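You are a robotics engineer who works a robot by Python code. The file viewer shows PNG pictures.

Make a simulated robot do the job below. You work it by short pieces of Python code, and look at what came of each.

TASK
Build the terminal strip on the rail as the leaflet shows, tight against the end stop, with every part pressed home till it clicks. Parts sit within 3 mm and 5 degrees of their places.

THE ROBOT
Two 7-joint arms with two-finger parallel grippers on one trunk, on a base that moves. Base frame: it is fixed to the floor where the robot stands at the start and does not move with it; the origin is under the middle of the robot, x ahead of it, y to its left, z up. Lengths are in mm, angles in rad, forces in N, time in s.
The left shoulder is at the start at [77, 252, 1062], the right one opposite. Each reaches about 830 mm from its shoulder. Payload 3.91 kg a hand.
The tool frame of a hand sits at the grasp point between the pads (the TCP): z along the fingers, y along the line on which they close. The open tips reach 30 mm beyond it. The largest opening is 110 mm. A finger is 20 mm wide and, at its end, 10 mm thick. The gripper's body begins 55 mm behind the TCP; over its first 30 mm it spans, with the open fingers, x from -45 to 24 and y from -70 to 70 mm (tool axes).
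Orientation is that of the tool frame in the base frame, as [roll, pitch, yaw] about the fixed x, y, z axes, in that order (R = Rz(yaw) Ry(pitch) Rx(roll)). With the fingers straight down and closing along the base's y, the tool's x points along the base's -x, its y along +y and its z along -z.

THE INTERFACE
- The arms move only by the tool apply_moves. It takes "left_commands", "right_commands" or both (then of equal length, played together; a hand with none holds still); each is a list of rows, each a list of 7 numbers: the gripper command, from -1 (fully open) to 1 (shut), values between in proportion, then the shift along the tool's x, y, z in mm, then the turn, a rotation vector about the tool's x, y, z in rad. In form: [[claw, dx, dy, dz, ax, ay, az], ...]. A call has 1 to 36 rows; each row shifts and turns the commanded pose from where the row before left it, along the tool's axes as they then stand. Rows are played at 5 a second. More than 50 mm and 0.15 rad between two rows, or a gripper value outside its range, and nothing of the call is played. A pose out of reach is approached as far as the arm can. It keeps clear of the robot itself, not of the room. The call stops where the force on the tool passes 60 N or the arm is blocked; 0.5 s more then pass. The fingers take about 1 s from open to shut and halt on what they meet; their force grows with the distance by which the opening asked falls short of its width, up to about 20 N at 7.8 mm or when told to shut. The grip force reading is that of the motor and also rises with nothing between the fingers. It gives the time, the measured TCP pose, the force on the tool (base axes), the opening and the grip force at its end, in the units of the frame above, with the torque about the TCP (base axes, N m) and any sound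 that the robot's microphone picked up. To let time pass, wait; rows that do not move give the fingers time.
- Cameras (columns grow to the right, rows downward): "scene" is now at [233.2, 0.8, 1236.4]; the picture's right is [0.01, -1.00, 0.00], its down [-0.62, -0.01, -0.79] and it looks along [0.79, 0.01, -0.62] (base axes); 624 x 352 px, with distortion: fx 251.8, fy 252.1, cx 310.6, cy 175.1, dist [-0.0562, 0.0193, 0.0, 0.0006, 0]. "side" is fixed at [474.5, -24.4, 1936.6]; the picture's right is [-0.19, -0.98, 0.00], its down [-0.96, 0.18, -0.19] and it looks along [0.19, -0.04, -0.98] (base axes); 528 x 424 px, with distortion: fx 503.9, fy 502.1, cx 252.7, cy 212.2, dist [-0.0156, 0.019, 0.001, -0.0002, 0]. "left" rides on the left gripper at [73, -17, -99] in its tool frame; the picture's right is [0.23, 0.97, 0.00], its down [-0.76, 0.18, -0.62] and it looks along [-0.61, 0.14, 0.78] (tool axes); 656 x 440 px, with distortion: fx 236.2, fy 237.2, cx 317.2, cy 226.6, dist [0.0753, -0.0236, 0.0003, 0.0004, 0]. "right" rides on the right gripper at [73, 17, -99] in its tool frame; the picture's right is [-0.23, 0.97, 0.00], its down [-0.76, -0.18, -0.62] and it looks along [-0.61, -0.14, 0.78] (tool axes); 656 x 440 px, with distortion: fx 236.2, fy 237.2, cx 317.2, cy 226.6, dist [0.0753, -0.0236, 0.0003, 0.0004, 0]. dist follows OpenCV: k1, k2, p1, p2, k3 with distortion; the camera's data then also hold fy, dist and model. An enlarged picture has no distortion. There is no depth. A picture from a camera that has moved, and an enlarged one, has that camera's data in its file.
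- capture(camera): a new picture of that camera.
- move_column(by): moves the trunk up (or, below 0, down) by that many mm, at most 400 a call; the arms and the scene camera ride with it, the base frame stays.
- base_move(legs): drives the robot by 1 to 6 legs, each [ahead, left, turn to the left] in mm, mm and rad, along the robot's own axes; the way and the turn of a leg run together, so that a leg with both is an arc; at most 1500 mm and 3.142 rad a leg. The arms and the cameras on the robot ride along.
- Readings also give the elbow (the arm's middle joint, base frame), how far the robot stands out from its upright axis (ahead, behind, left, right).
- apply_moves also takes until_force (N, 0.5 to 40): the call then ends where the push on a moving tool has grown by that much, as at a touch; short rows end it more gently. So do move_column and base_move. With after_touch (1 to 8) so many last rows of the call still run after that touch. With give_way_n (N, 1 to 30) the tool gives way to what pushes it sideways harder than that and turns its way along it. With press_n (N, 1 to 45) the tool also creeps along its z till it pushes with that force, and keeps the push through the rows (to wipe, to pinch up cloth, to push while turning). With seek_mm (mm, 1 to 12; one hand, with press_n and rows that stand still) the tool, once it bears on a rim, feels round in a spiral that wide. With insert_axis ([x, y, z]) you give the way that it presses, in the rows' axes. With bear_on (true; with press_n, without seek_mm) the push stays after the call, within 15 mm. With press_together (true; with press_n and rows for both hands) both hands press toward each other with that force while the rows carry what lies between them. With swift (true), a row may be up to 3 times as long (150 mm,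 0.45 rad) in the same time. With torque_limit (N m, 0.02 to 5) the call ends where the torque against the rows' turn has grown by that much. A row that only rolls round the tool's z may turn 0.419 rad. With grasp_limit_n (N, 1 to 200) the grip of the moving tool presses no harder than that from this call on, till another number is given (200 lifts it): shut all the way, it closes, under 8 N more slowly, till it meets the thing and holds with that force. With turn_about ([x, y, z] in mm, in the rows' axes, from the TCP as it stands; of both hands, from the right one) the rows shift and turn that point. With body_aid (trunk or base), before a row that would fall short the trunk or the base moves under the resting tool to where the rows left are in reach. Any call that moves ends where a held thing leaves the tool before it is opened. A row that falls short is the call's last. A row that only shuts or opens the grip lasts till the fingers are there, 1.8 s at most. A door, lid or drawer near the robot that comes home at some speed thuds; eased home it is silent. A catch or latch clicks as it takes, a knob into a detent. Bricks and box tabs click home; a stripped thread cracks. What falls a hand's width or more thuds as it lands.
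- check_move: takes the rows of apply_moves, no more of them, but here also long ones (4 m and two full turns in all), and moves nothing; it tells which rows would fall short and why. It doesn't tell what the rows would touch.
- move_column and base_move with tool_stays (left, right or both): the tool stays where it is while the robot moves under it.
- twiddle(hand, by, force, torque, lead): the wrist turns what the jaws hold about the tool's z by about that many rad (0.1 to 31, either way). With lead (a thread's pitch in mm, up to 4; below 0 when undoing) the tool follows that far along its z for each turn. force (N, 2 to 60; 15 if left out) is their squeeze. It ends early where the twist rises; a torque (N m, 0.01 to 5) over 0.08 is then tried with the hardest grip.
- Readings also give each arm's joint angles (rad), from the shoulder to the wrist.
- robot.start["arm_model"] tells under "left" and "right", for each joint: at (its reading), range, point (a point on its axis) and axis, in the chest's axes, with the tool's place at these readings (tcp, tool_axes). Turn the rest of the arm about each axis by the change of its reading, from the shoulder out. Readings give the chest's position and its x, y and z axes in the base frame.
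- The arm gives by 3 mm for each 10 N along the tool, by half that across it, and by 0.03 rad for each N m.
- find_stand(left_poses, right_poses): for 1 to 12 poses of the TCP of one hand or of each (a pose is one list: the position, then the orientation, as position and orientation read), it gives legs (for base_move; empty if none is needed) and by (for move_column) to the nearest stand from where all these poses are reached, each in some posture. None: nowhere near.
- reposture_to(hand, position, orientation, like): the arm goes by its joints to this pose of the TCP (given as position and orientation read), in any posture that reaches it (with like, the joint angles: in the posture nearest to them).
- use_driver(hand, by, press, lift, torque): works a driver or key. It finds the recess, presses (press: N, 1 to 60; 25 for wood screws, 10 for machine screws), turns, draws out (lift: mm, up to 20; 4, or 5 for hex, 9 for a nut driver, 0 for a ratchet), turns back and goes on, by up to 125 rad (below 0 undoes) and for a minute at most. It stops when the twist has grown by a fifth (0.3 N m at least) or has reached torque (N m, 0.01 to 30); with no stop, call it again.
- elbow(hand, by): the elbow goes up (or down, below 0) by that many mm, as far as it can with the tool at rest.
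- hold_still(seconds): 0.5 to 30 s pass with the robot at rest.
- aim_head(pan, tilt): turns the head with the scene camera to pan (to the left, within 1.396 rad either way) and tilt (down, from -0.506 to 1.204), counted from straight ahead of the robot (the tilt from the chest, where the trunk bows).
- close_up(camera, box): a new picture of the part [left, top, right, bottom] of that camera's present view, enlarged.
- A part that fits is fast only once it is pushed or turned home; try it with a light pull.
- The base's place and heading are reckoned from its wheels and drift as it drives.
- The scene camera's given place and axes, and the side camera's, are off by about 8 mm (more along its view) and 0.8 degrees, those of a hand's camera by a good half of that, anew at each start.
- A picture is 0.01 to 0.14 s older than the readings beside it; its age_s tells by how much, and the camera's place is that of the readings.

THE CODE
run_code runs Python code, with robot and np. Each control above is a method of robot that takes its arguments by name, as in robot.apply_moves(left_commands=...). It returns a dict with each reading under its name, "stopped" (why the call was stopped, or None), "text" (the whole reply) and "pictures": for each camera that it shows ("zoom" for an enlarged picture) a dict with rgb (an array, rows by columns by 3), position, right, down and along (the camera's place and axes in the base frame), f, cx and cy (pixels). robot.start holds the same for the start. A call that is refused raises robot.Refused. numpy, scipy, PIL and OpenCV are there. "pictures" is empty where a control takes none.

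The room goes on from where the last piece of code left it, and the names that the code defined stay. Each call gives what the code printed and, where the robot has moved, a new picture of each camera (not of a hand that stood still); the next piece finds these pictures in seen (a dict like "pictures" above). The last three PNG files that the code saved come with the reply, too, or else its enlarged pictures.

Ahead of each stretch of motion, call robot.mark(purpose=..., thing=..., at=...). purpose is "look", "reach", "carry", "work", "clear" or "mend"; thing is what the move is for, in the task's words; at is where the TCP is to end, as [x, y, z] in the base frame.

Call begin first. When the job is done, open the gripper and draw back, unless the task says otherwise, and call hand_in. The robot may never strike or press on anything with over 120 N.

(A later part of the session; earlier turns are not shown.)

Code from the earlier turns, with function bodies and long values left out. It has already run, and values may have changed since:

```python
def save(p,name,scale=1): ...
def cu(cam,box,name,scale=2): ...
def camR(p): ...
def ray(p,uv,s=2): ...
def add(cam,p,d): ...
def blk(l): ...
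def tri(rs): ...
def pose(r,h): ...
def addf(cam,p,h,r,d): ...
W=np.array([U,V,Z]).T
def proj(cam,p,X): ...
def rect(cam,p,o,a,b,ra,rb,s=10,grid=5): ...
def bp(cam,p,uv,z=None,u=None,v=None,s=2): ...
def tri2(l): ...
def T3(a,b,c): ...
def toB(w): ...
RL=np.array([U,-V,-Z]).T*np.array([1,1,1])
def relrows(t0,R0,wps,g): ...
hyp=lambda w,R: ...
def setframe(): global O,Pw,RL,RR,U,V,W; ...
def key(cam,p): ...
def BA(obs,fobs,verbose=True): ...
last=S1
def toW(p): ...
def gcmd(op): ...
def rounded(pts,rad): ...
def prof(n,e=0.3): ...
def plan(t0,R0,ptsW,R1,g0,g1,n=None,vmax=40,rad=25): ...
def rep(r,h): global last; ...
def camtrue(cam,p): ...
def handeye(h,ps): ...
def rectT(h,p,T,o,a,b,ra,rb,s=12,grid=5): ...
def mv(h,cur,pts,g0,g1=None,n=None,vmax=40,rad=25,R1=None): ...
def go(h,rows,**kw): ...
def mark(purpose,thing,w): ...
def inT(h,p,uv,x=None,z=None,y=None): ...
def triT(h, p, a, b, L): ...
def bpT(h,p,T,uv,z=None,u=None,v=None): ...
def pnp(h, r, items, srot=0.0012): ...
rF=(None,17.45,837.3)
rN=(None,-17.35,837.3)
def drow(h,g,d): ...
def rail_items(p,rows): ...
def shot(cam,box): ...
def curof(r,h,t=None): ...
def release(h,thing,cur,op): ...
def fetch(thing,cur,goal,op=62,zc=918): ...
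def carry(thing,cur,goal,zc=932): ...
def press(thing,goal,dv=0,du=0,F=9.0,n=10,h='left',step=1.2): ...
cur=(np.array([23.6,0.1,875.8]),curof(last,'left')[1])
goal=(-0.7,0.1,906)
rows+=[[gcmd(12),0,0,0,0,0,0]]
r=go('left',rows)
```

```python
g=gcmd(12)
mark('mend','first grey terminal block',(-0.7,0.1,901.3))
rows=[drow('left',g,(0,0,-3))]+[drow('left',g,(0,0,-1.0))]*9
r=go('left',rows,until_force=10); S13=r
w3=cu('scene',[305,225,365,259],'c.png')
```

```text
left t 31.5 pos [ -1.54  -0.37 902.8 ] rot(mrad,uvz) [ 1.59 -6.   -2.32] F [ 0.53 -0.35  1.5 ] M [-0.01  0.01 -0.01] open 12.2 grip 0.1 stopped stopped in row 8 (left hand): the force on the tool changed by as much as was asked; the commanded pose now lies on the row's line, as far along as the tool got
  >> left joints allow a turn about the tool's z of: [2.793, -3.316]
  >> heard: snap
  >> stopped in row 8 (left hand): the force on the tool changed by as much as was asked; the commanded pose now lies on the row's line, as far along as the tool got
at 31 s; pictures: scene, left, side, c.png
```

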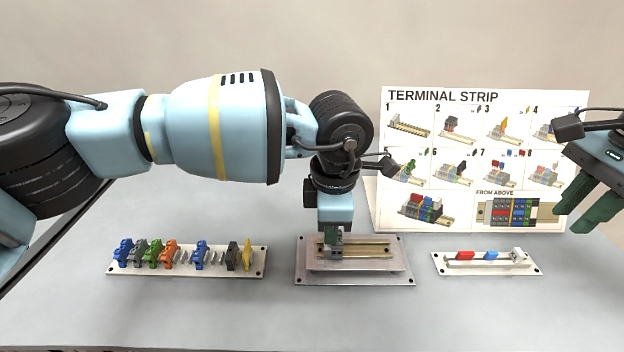

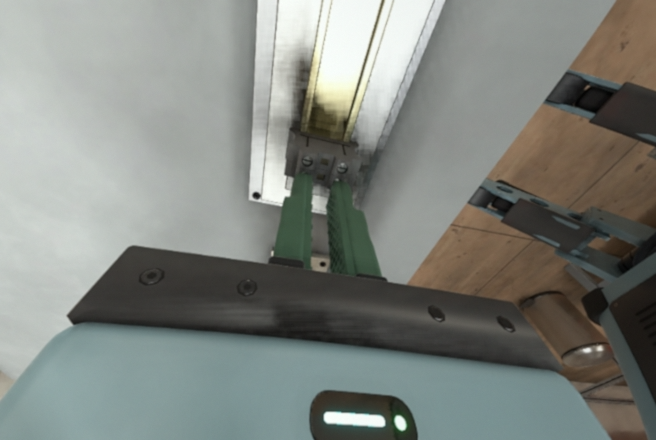

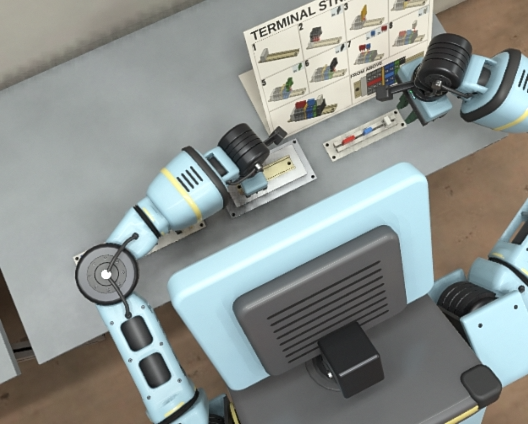

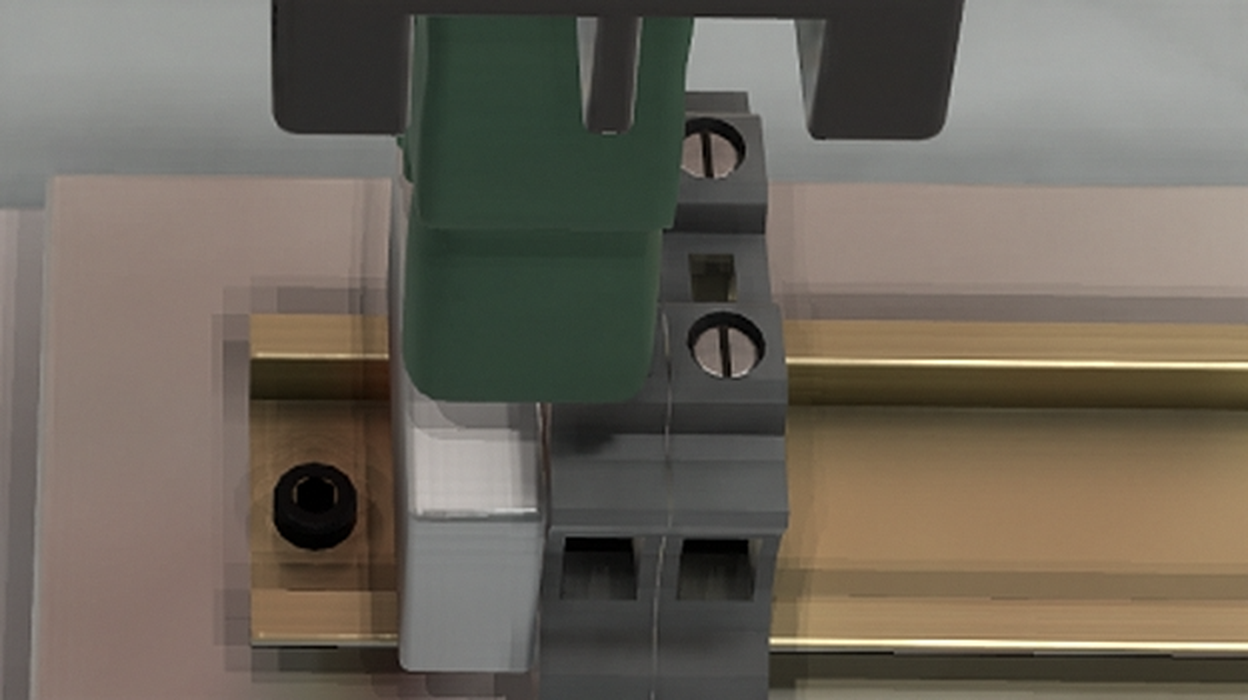

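```python
RLw=W.T@RL
cur=(np.array([-0.6,0.1,902.3]),RLw)
goal=(-363.57+6.5,-9.9,851.5)
mark('reach','grey terminal block',goal)
rows=mv('left',cur,[(cur[0][0],cur[0][1],920),(goal[0],goal[1],915),goal],gcmd(12),gcmd(62),rad=[12,35],vmax=44)
r=go('left',rows+[[1,0,0,0,0,0,0]]); S14=r
w1=cu('left',[235,125,400,240],'a.png')
w3=cu('scene',[305,225,365,259],'c.png')
```

```text
left t 35.4 pos [-357.87  -12.16  849.5 ] rot(mrad,uvz) [-1.59 -4.    2.67] F [ 0.02 -0.32 -0.5 ] M [ 0.02 -0.04 -0.03] open 40.8 grip 19.4 stopped None
  >> left joints allow a turn about the tool's z of: [2.094, -3.665]
at 35 s; pictures: scene, left, side, a.png, c.png
```

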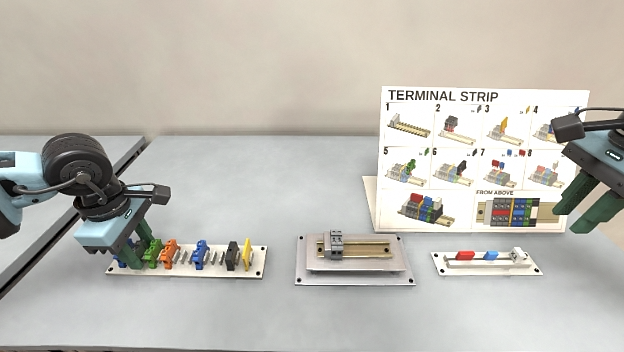

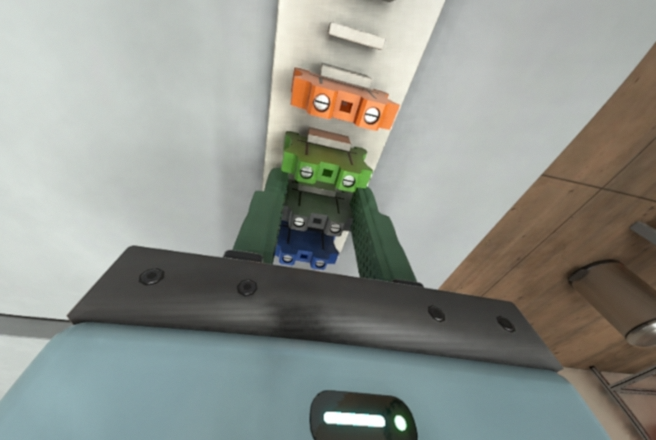

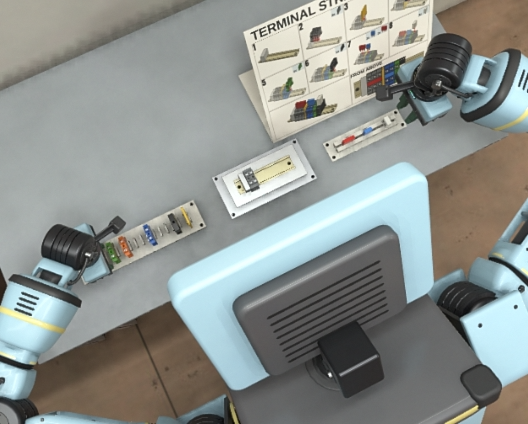

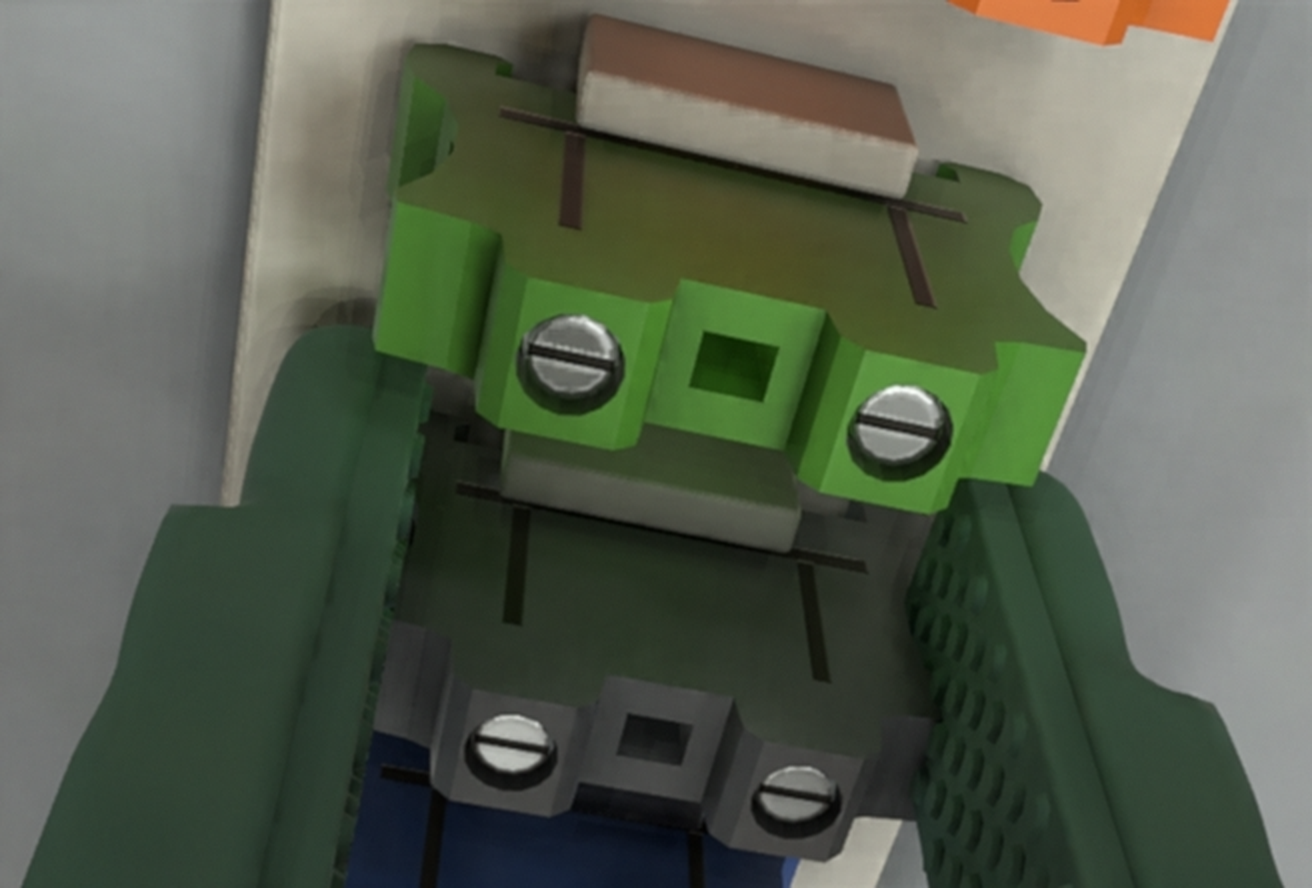

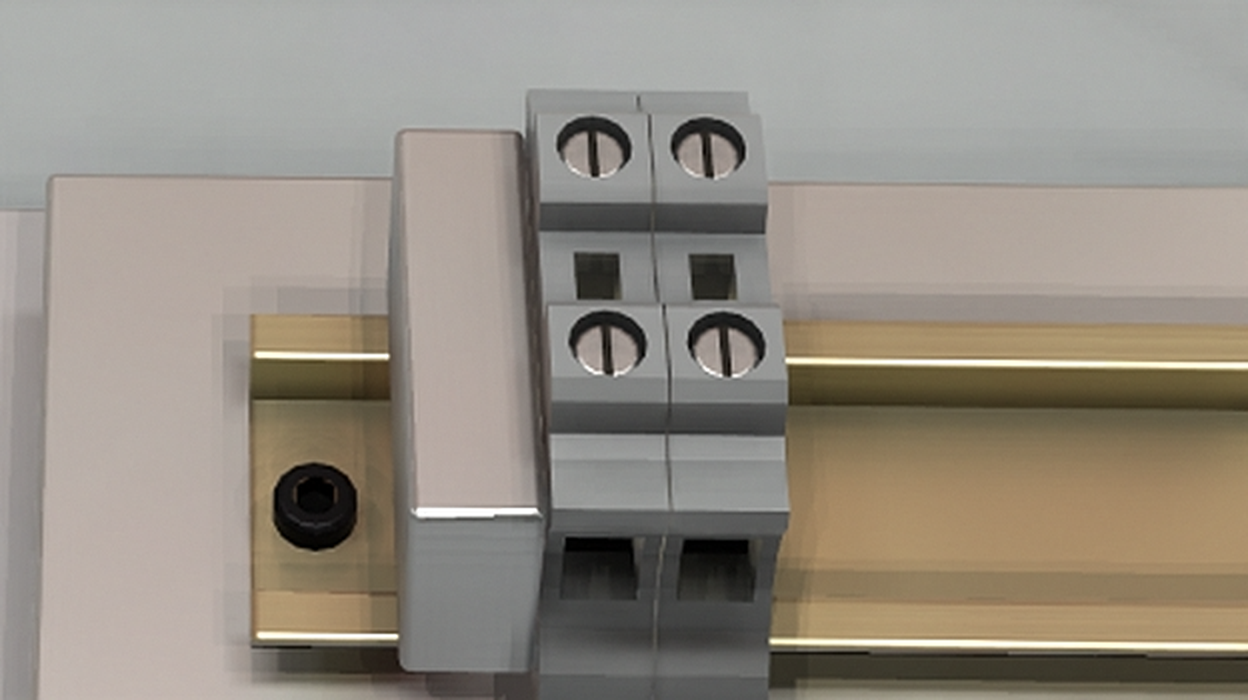

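```python
for uv in [(593,149),(708,150),(608,344),(726,345)]: print(bp('scene',w3,uv,z=871.4))
print('ref',bp('scene',w3,(315,495),z=833.2))
cur=pnp('left',S14,[(w1,Pw['grf'],(570,363)),(w1,Pw['grn'],(900,433))])
def held(p,cur,a,b,z=846.7):
    A=bpT('left',p,cur,a,z=z);B=bpT('left',p,cur,b,z=z); o=cur[1].T@((A+B)/2-cur[0]); print(A,B,'in tool',o); return o
off=held(w1,cur,(510,750),(796,801))
goal=(26.1-off[0]+2.0,-0.3,882.0)
r=carry('grey terminal block',cur,goal,zc=934); S15=r
w1=cu('left',[235,125,400,240],'a.png')
w2=cu('left',[290,0,440,100],'b.png')
w3=cu('scene',[315,228,375,262],'c.png')
```

```text
[  5.82  10.69 871.4 ]
[ 16.09  10.72 871.4 ]
[  5.89 -10.15 871.4 ]
[ 16.05 -10.12 871.4 ]
ref [-18.27   0.68 833.2 ]
TCP [-357.18  -11.81  850.2 ] vs reading [0.69 0.35 0.7 ] rot [-1.65 -4.03  2.61] res mm [-0.11 -0.09  0.1   0.09]
[-363.65   -1.22  846.7 ] [-363.67  -22.21  846.7 ] in tool [-6.5  -0.12  3.47]
left t 38.8 pos [ 34.48  -0.48 878.8 ] rot(mrad,uvz) [-2.59 -3.    1.67] F [ 0.1  -1.17 -0.5 ] M [0.02 0.   0.01] open 40.8 grip 20.2 stopped None
  >> left joints allow a turn about the tool's z of: [2.793, -3.316]
at 39 s; pictures: scene, left, side, a.png, b.png, c.png
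```

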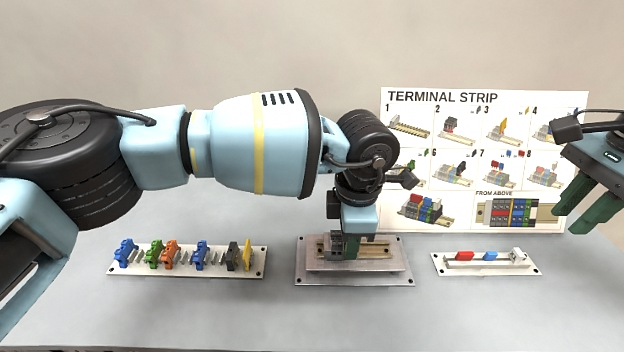

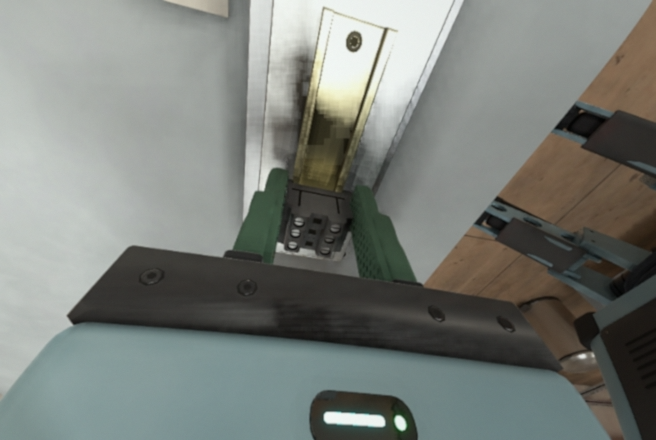

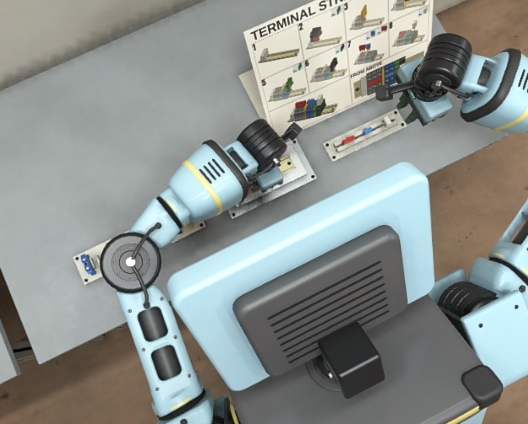

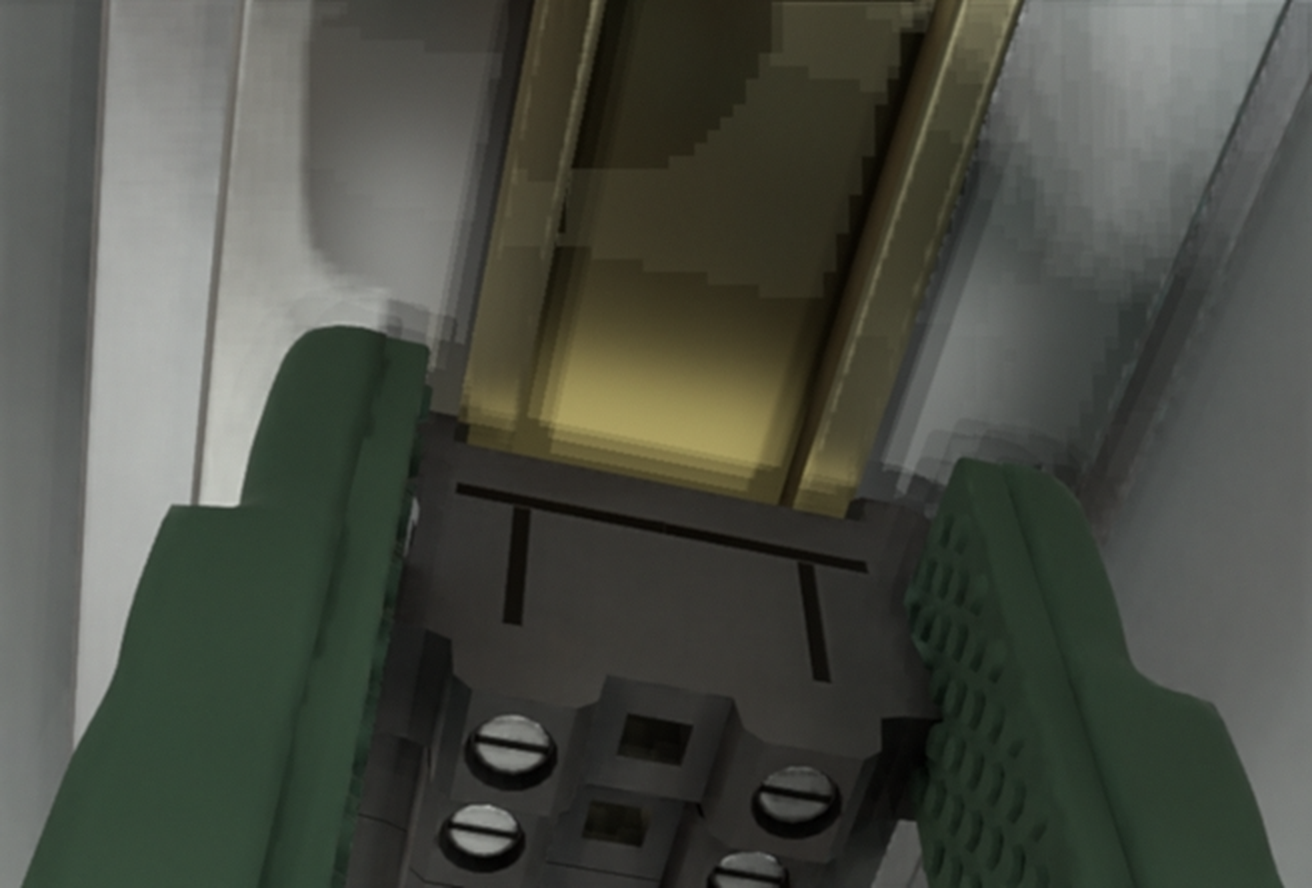

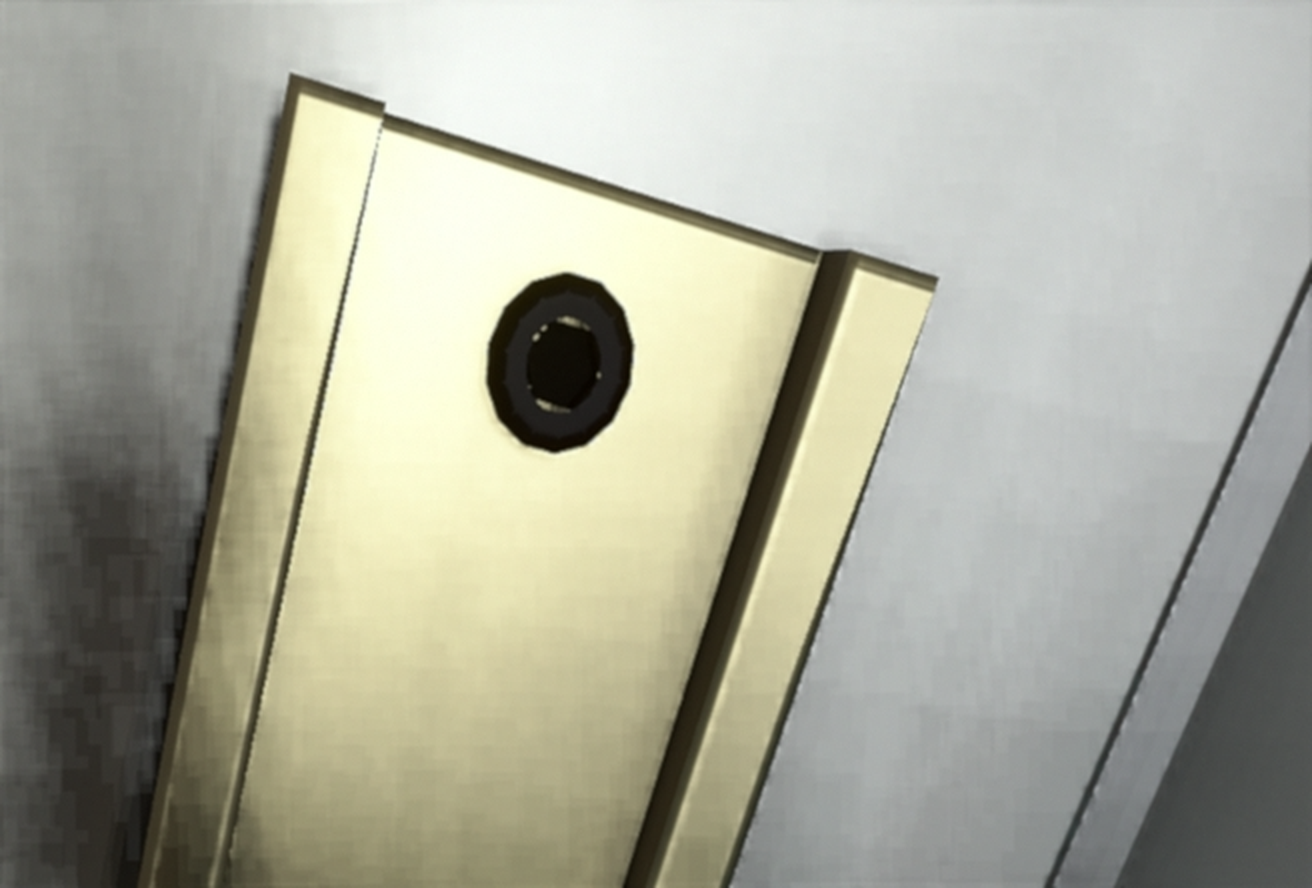

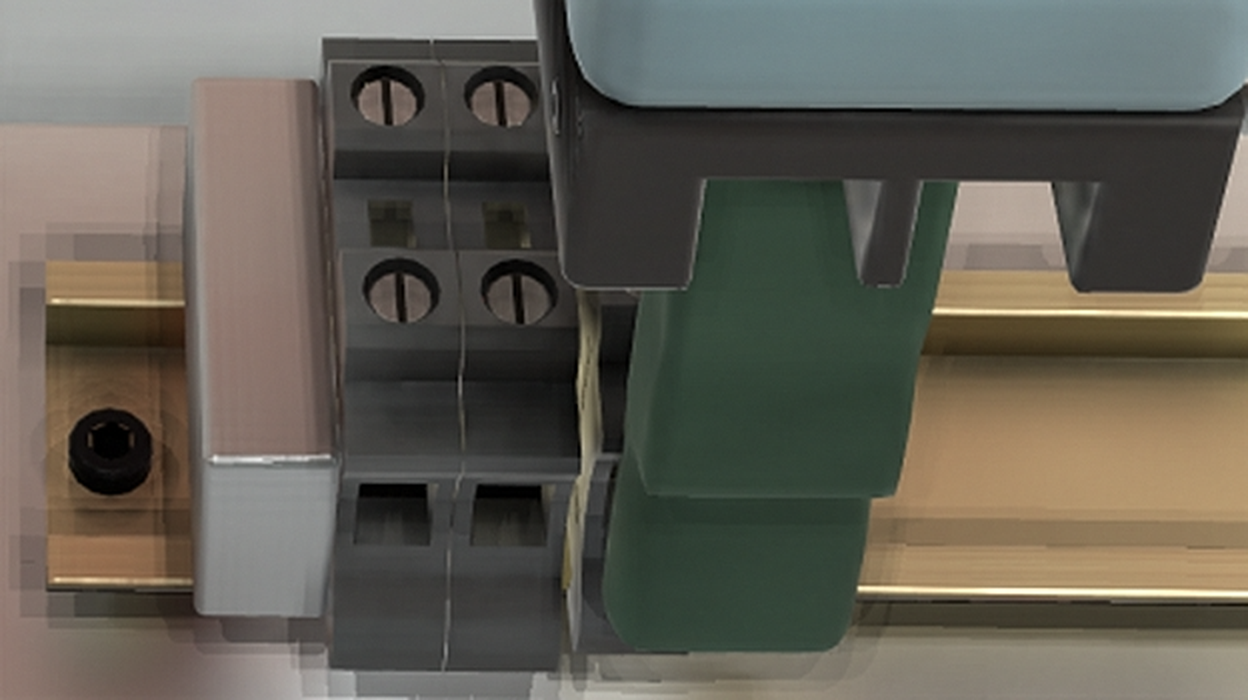

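```python
BF=lambda u:(u,10.45,871.5); BN=lambda u:(u,-10.45,871.5)
cur=pnp('left',S15,[(w1,rF,(534,0)),(w1,rF,(460,400)),(w1,rN,(1022,0)),(w1,rN,(856,490)),(w2,Pw['sR'],(563,364)),(w2,Pw['rFR'],(290,73)),(w2,Pw['rNR'],(938,277))])
print('neighbour',bpT('left',w1,cur,(482,838),z=871.5))
print('held top',cur[0]+cur[1]@off,'held seat',cur[0]+cur[1]@(off+[0,0,34]))
vb=(bpT('left',w1,cur,(457,488),u=cur[0][0]-1.5)[1]+bpT('left',w1,cur,(867,568),u=cur[0][0]-1.5)[1])/2; print('v of block',vb,'(seated one read 0.25)')
print(bp('scene',w3,(582,470),z=863.3),bp('scene',w3,(597,458),z=867))
```

```text
TCP [ 33.86  -0.42 878.29] vs reading [-0.62  0.06 -0.51] rot [-2.53 -2.86  2.01] res mm [-0.08 -0.06 -0.13  0.01 -0.18 -0.09  0.03 -0.11 -0.1   0.14]
neighbour [ 16.14  10.42 871.5 ]
held top [ 27.37  -0.32 874.8 ] held seat [ 27.47  -0.41 840.8 ]
v of block -0.3806413058355034 (seated one read 0.25)
[ 21.16 -22.27 863.3 ] [ 22.02 -23.59 867.  ]
at 39 s; pictures: none, as the robot has not moved
```

```python
r=press('grey terminal block',(33.1,0.1,875.0),dv=0.5,du=-0.7,F=8,n=8); S16=r
w1=cu('left',[235,125,400,240],'a.png')
w3=cu('scene',[315,228,375,262],'c.png')
```

```text
left t 41.4 pos [ 33.39  -0.7  875.9 ] rot(mrad,uvz) [-2.59 -4.    1.67] F [ 0.34 -1.03  0.8 ] M [ 0.04 -0.06 -0.02] open 40.8 grip 20.0 stopped stopped in row 9 (left hand): the force on the tool changed by as much as was asked; the commanded pose now lies on the row's line, as far along as the tool got
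  >> left joints allow a turn about the tool's z of: [2.618, -3.316]
  >> heard: snap
  >> stopped in row 9 (left hand): the force on the tool changed by as much as was asked; the commanded pose now lies on the row's line, as far along as the tool got
at 41 s; pictures: scene, left, side, a.png, c.png
```

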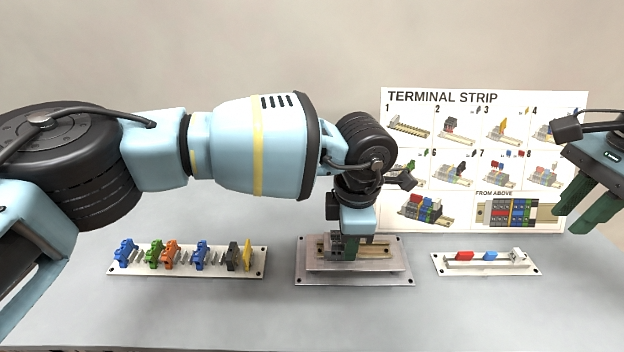

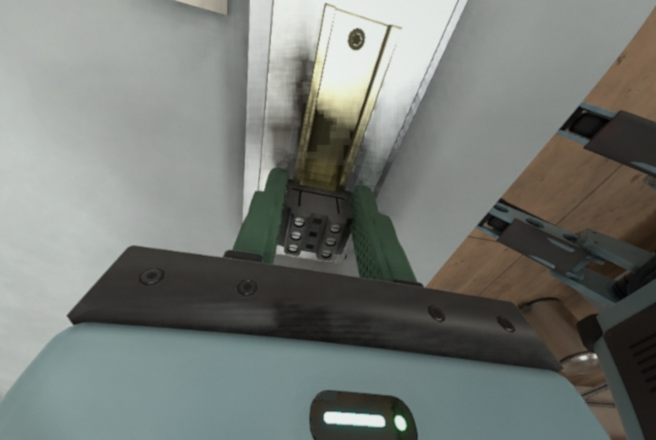

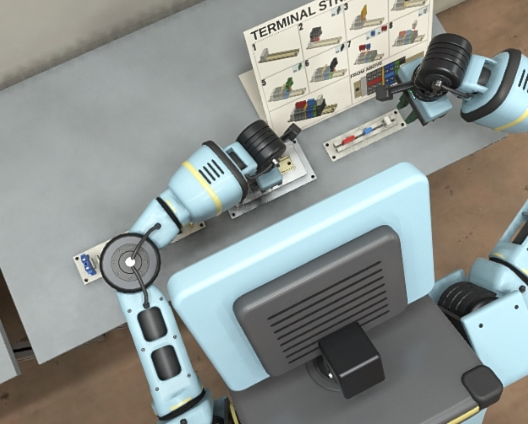

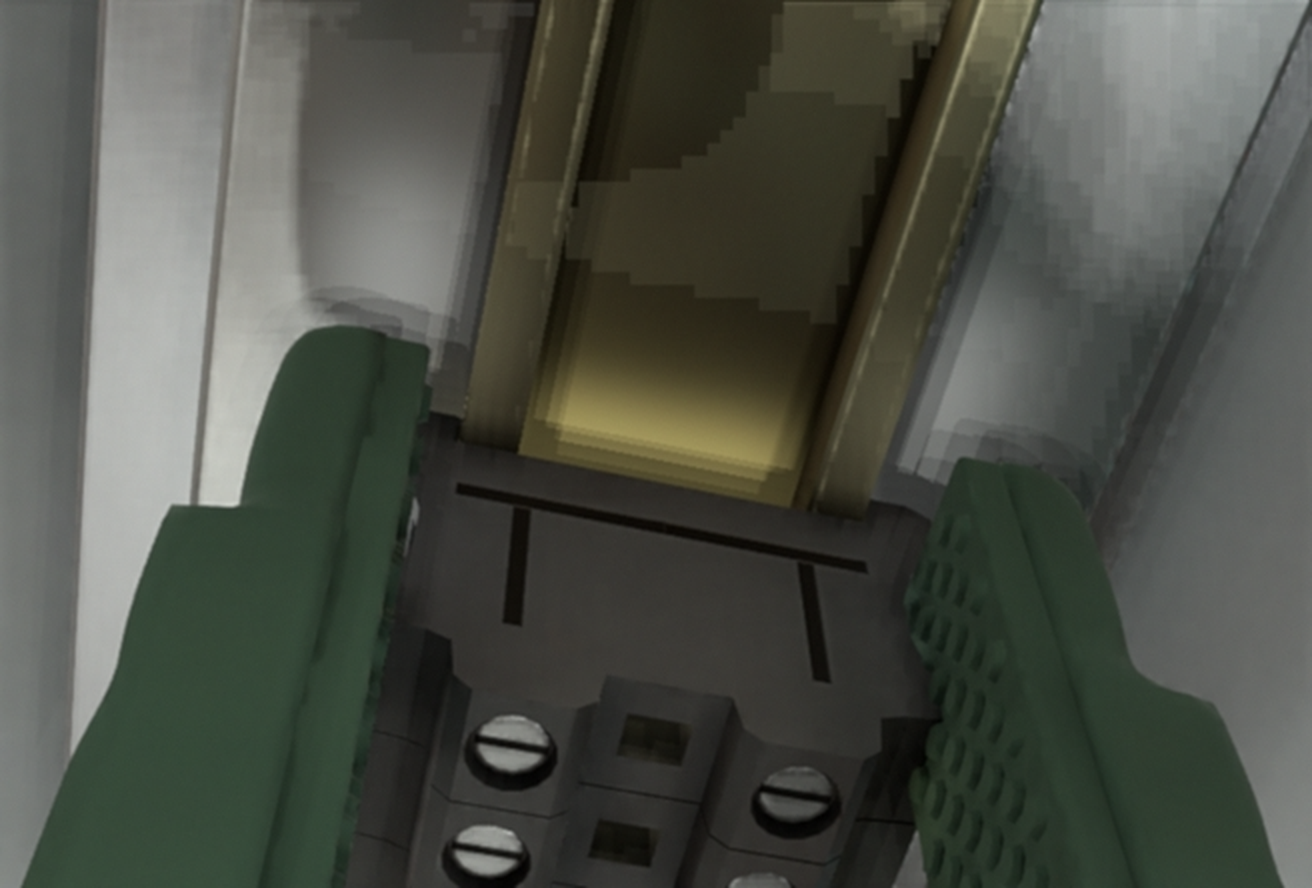

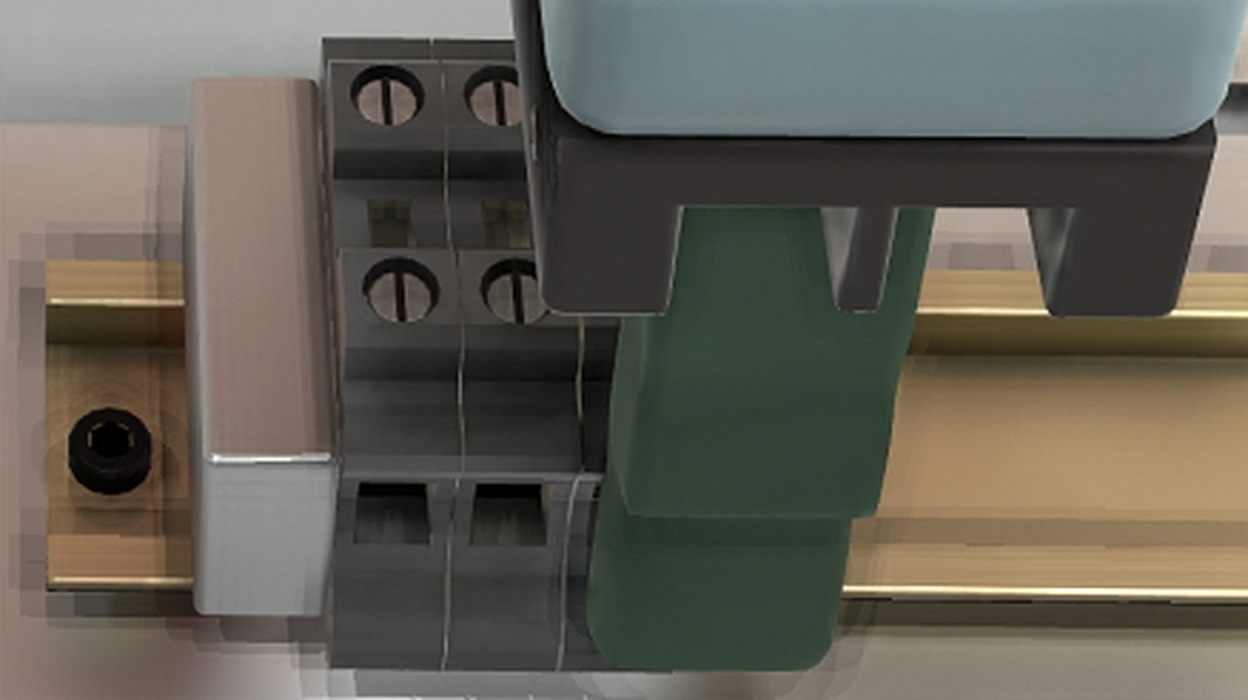

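```python
cur=(np.array([32.9,0.0,875.1]),curof(last,'left')[1])
release('left','grey terminal block',cur,62)
goal=(-154.35+9.0,-9.9,852)
mark('reach','yellow partition plate',goal)
rows=mv('left',cur,[(cur[0][0],cur[0][1],918),(goal[0],goal[1],918),goal],gcmd(62),rad=[25,35],vmax=44)
r=go('left',rows); S17=r
w1=cu('left',[235,125,400,240],'a.png')
w2=cu('scene',[225,230,285,284],'b.png')
w3=cu('scene',[315,228,375,262],'c.png')
```

```text
left t 42.0 pos [ 33.22  -0.55 875.9 ] rot(mrad,uvz) [-2.59 -4.    1.67] F [-0.02  1.46  0.1 ] M [0.   0.01 0.  ] open 61.5 grip 0.0 stopped None
  >> left joints allow a turn about the tool's z of: [2.618, -3.316]
left t 43.9 pos [-145.58   -8.97  850.9 ] rot(mrad,uvz) [-1.59  4.    0.68] F [ 0.15  0.17 -0.1 ] M [-0.   -0.01  0.03] open 61.5 grip 0.0 stopped None
  >> left joints allow a turn about the tool's z of: [2.618, -3.316]
at 44 s; pictures: scene, left, side, a.png, b.png, c.png
```

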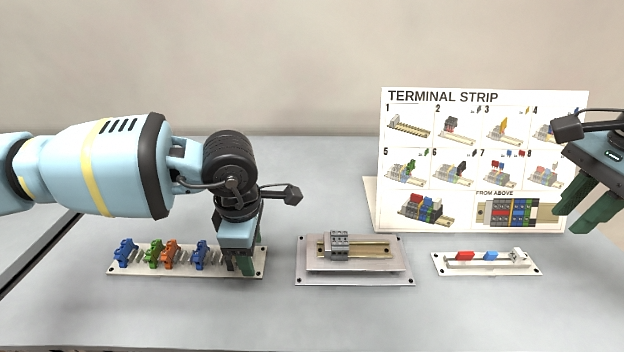

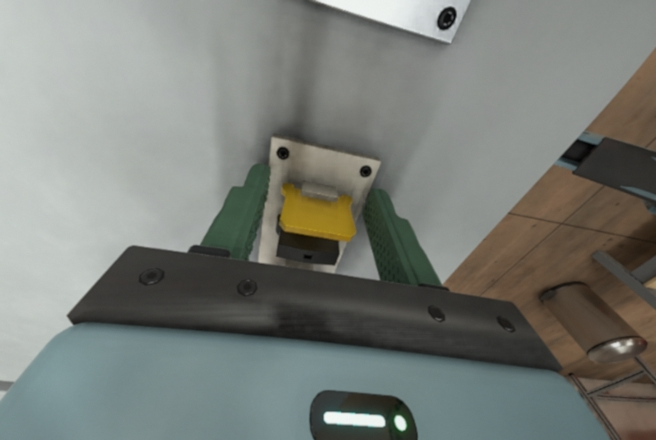

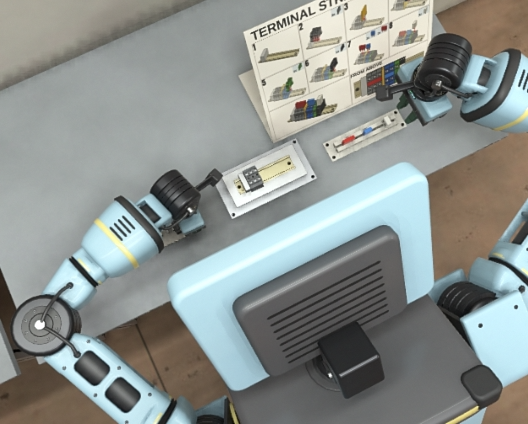

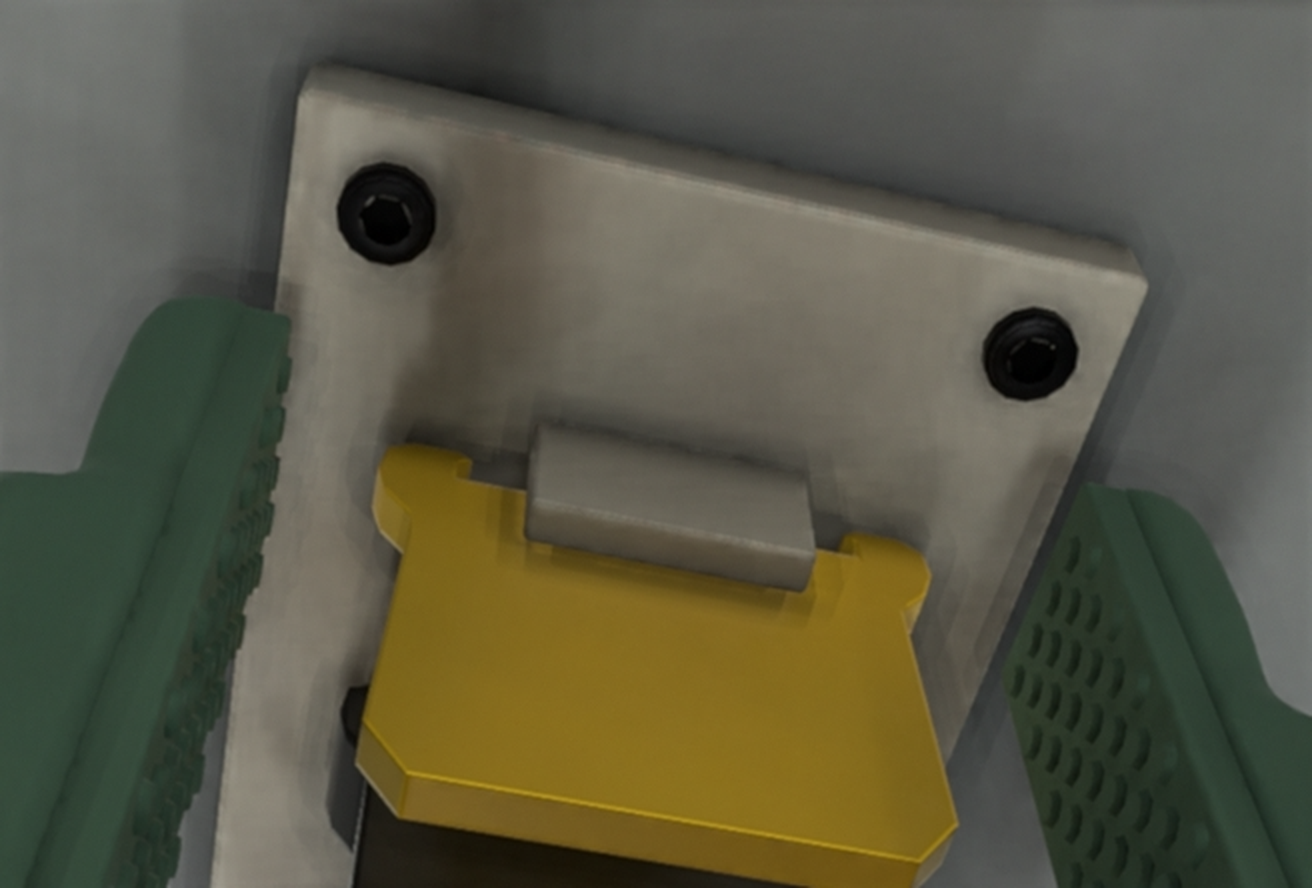

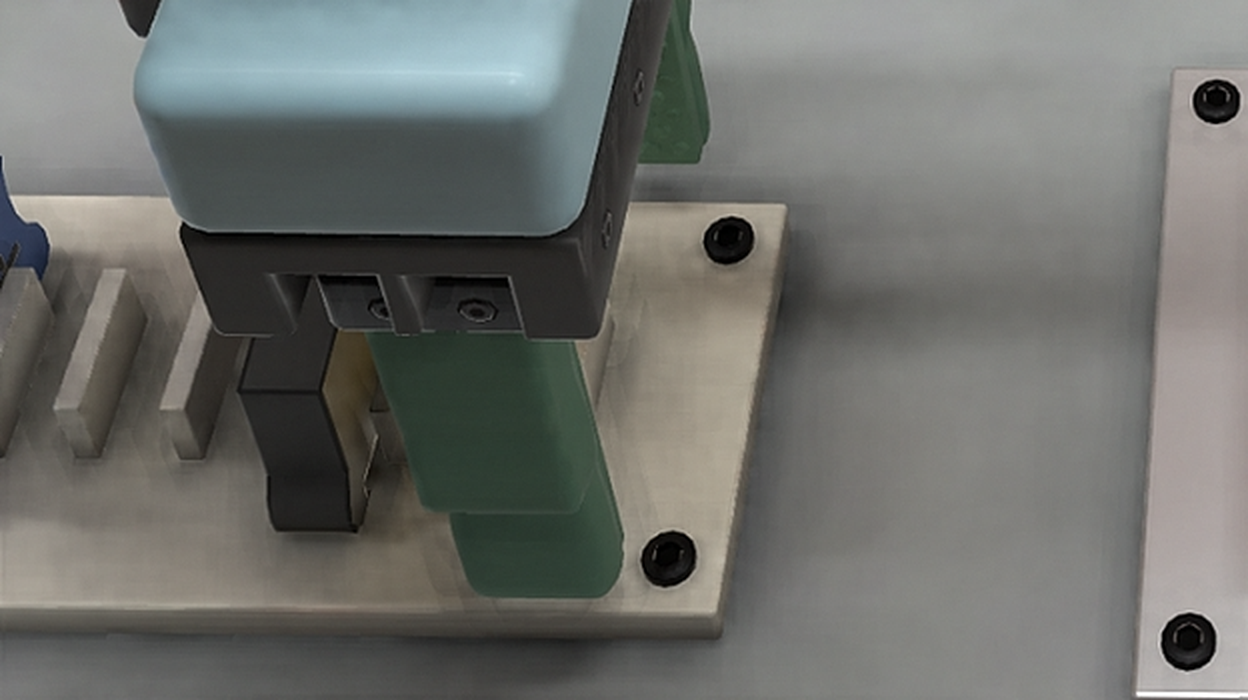

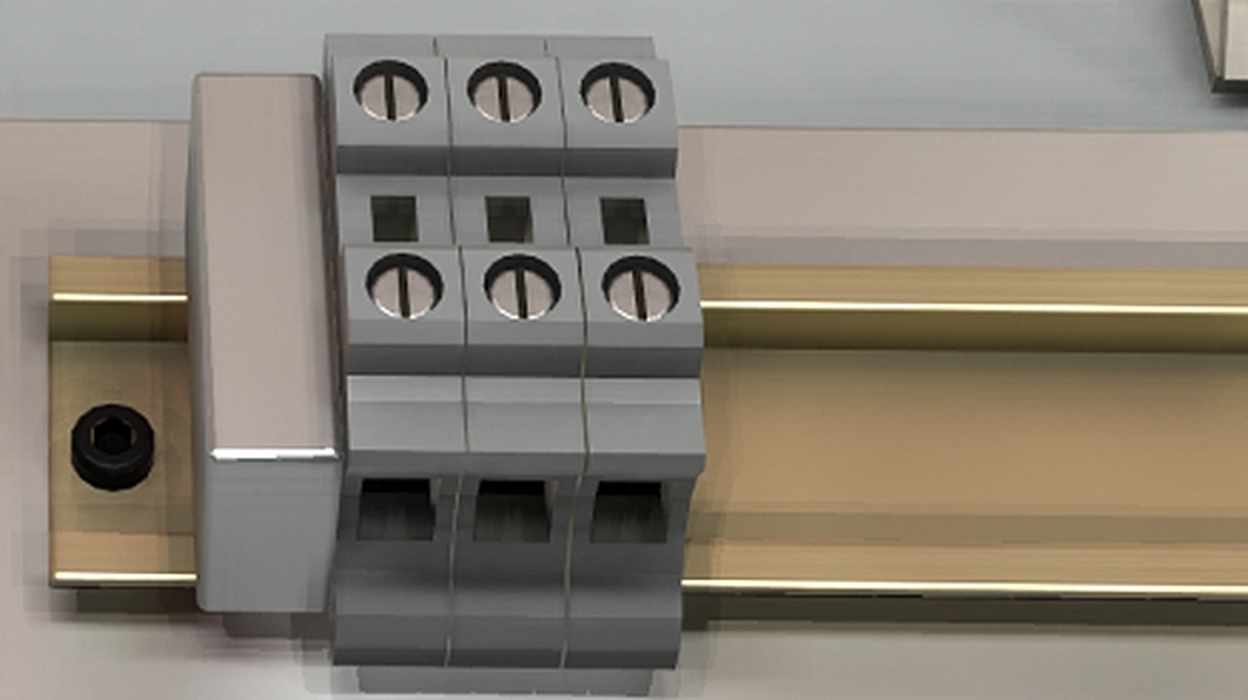

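```python
for uv in [(391,93),(504,94),(617,94),(404,287),(522,288),(641,289)]: print(bp('scene',w3,uv,z=871.4))
print('ref',bp('scene',w3,(112,436),z=833.2))
yRF=(-152.45,8.2,853); yRN=(-152.3,-28.03,853); yLF=(-156.3,8.05,853)
cur=pnp('left',S17,[(w1,Pw['RFR'],(385,220)),(w1,Pw['RNR'],(1031,360)),(w1,yRF,(407,771)),(w1,yRN,(921,861)),(w1,yLF,(401,818))])
print(cur[1].T@(np.array([-154.35,-9.9,853])-cur[0]),cur[1].T@(np.array([-154.35,-9.9,822])-cur[0]))
for uv in [(362,721),(958,825),(412,512),(904,613),(470,480),(840,552),(383,462),(931,570)]: print(bpT('left',w1,cur,uv,u=-152.35))
print('finger (scene)',bp('scene',w2,(699,163),z=cur[0][2]-30),'ref',bp('scene',w2,(729,237),z=809.6),Pw['RFR'])
```

```text
[  5.94  10.66 871.4 ]
[ 16.08  10.68 871.4 ]
[ 26.23  10.82 871.4 ]
[  5.85 -10.16 871.4 ]
[ 16.06 -10.13 871.4 ]
[ 26.35 -10.1  871.4 ]
ref [-18.35   0.76 833.2 ]
TCP [-146.11   -9.15  851.57] vs reading [-0.53 -0.18  0.67] rot [-1.22  3.41  0.79] res mm [ 0.01 -0.17 -0.03 -0.13  0.13  0.29 -0.25  0.04  0.13 -0.  ]
[-8.25  0.75 -1.4 ] [-8.14  0.71 29.6 ]
[-152.35   11.96  848.11]
[-152.35  -31.8   847.95]
[-152.35   11.13  819.47]
[-152.35  -30.96  820.32]
[-152.35    6.81  812.55]
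[-152.35  -26.02  812.33]
[-152.35   14.25  812.42]
[-152.35  -34.42  812.33]
finger (scene) [-136.03   22.49  821.57] ref [-131.89   17.26  809.6 ] [-132.35   17.15  809.62]
at 44 s; pictures: none, as the robot has not moved
```

```python
mark('reach','yellow partition plate',(-145.1,-9.85,851.6))
r=go('left',[drow('left',gcmd(56),(1.0,-0.7,0)),drow('left',1,(0,0,0))]); S18=r
w1=cu('left',[235,135,400,250],'a.png')
w2=cu('scene',[225,230,285,284],'b.png')
```

```text
left t 45.0 pos [-144.3   -10.76  852.  ] rot(mrad,uvz) [-1.58  5.   -4.32] F [-0.7   0.09 -0.3 ] M [ 0.02 -0.01 -0.02] open 42.8 grip 19.6 stopped None
  >> left joints allow a turn about the tool's z of: [2.618, -3.316]
at 45 s; pictures: scene, left, side, a.png, b.png
```

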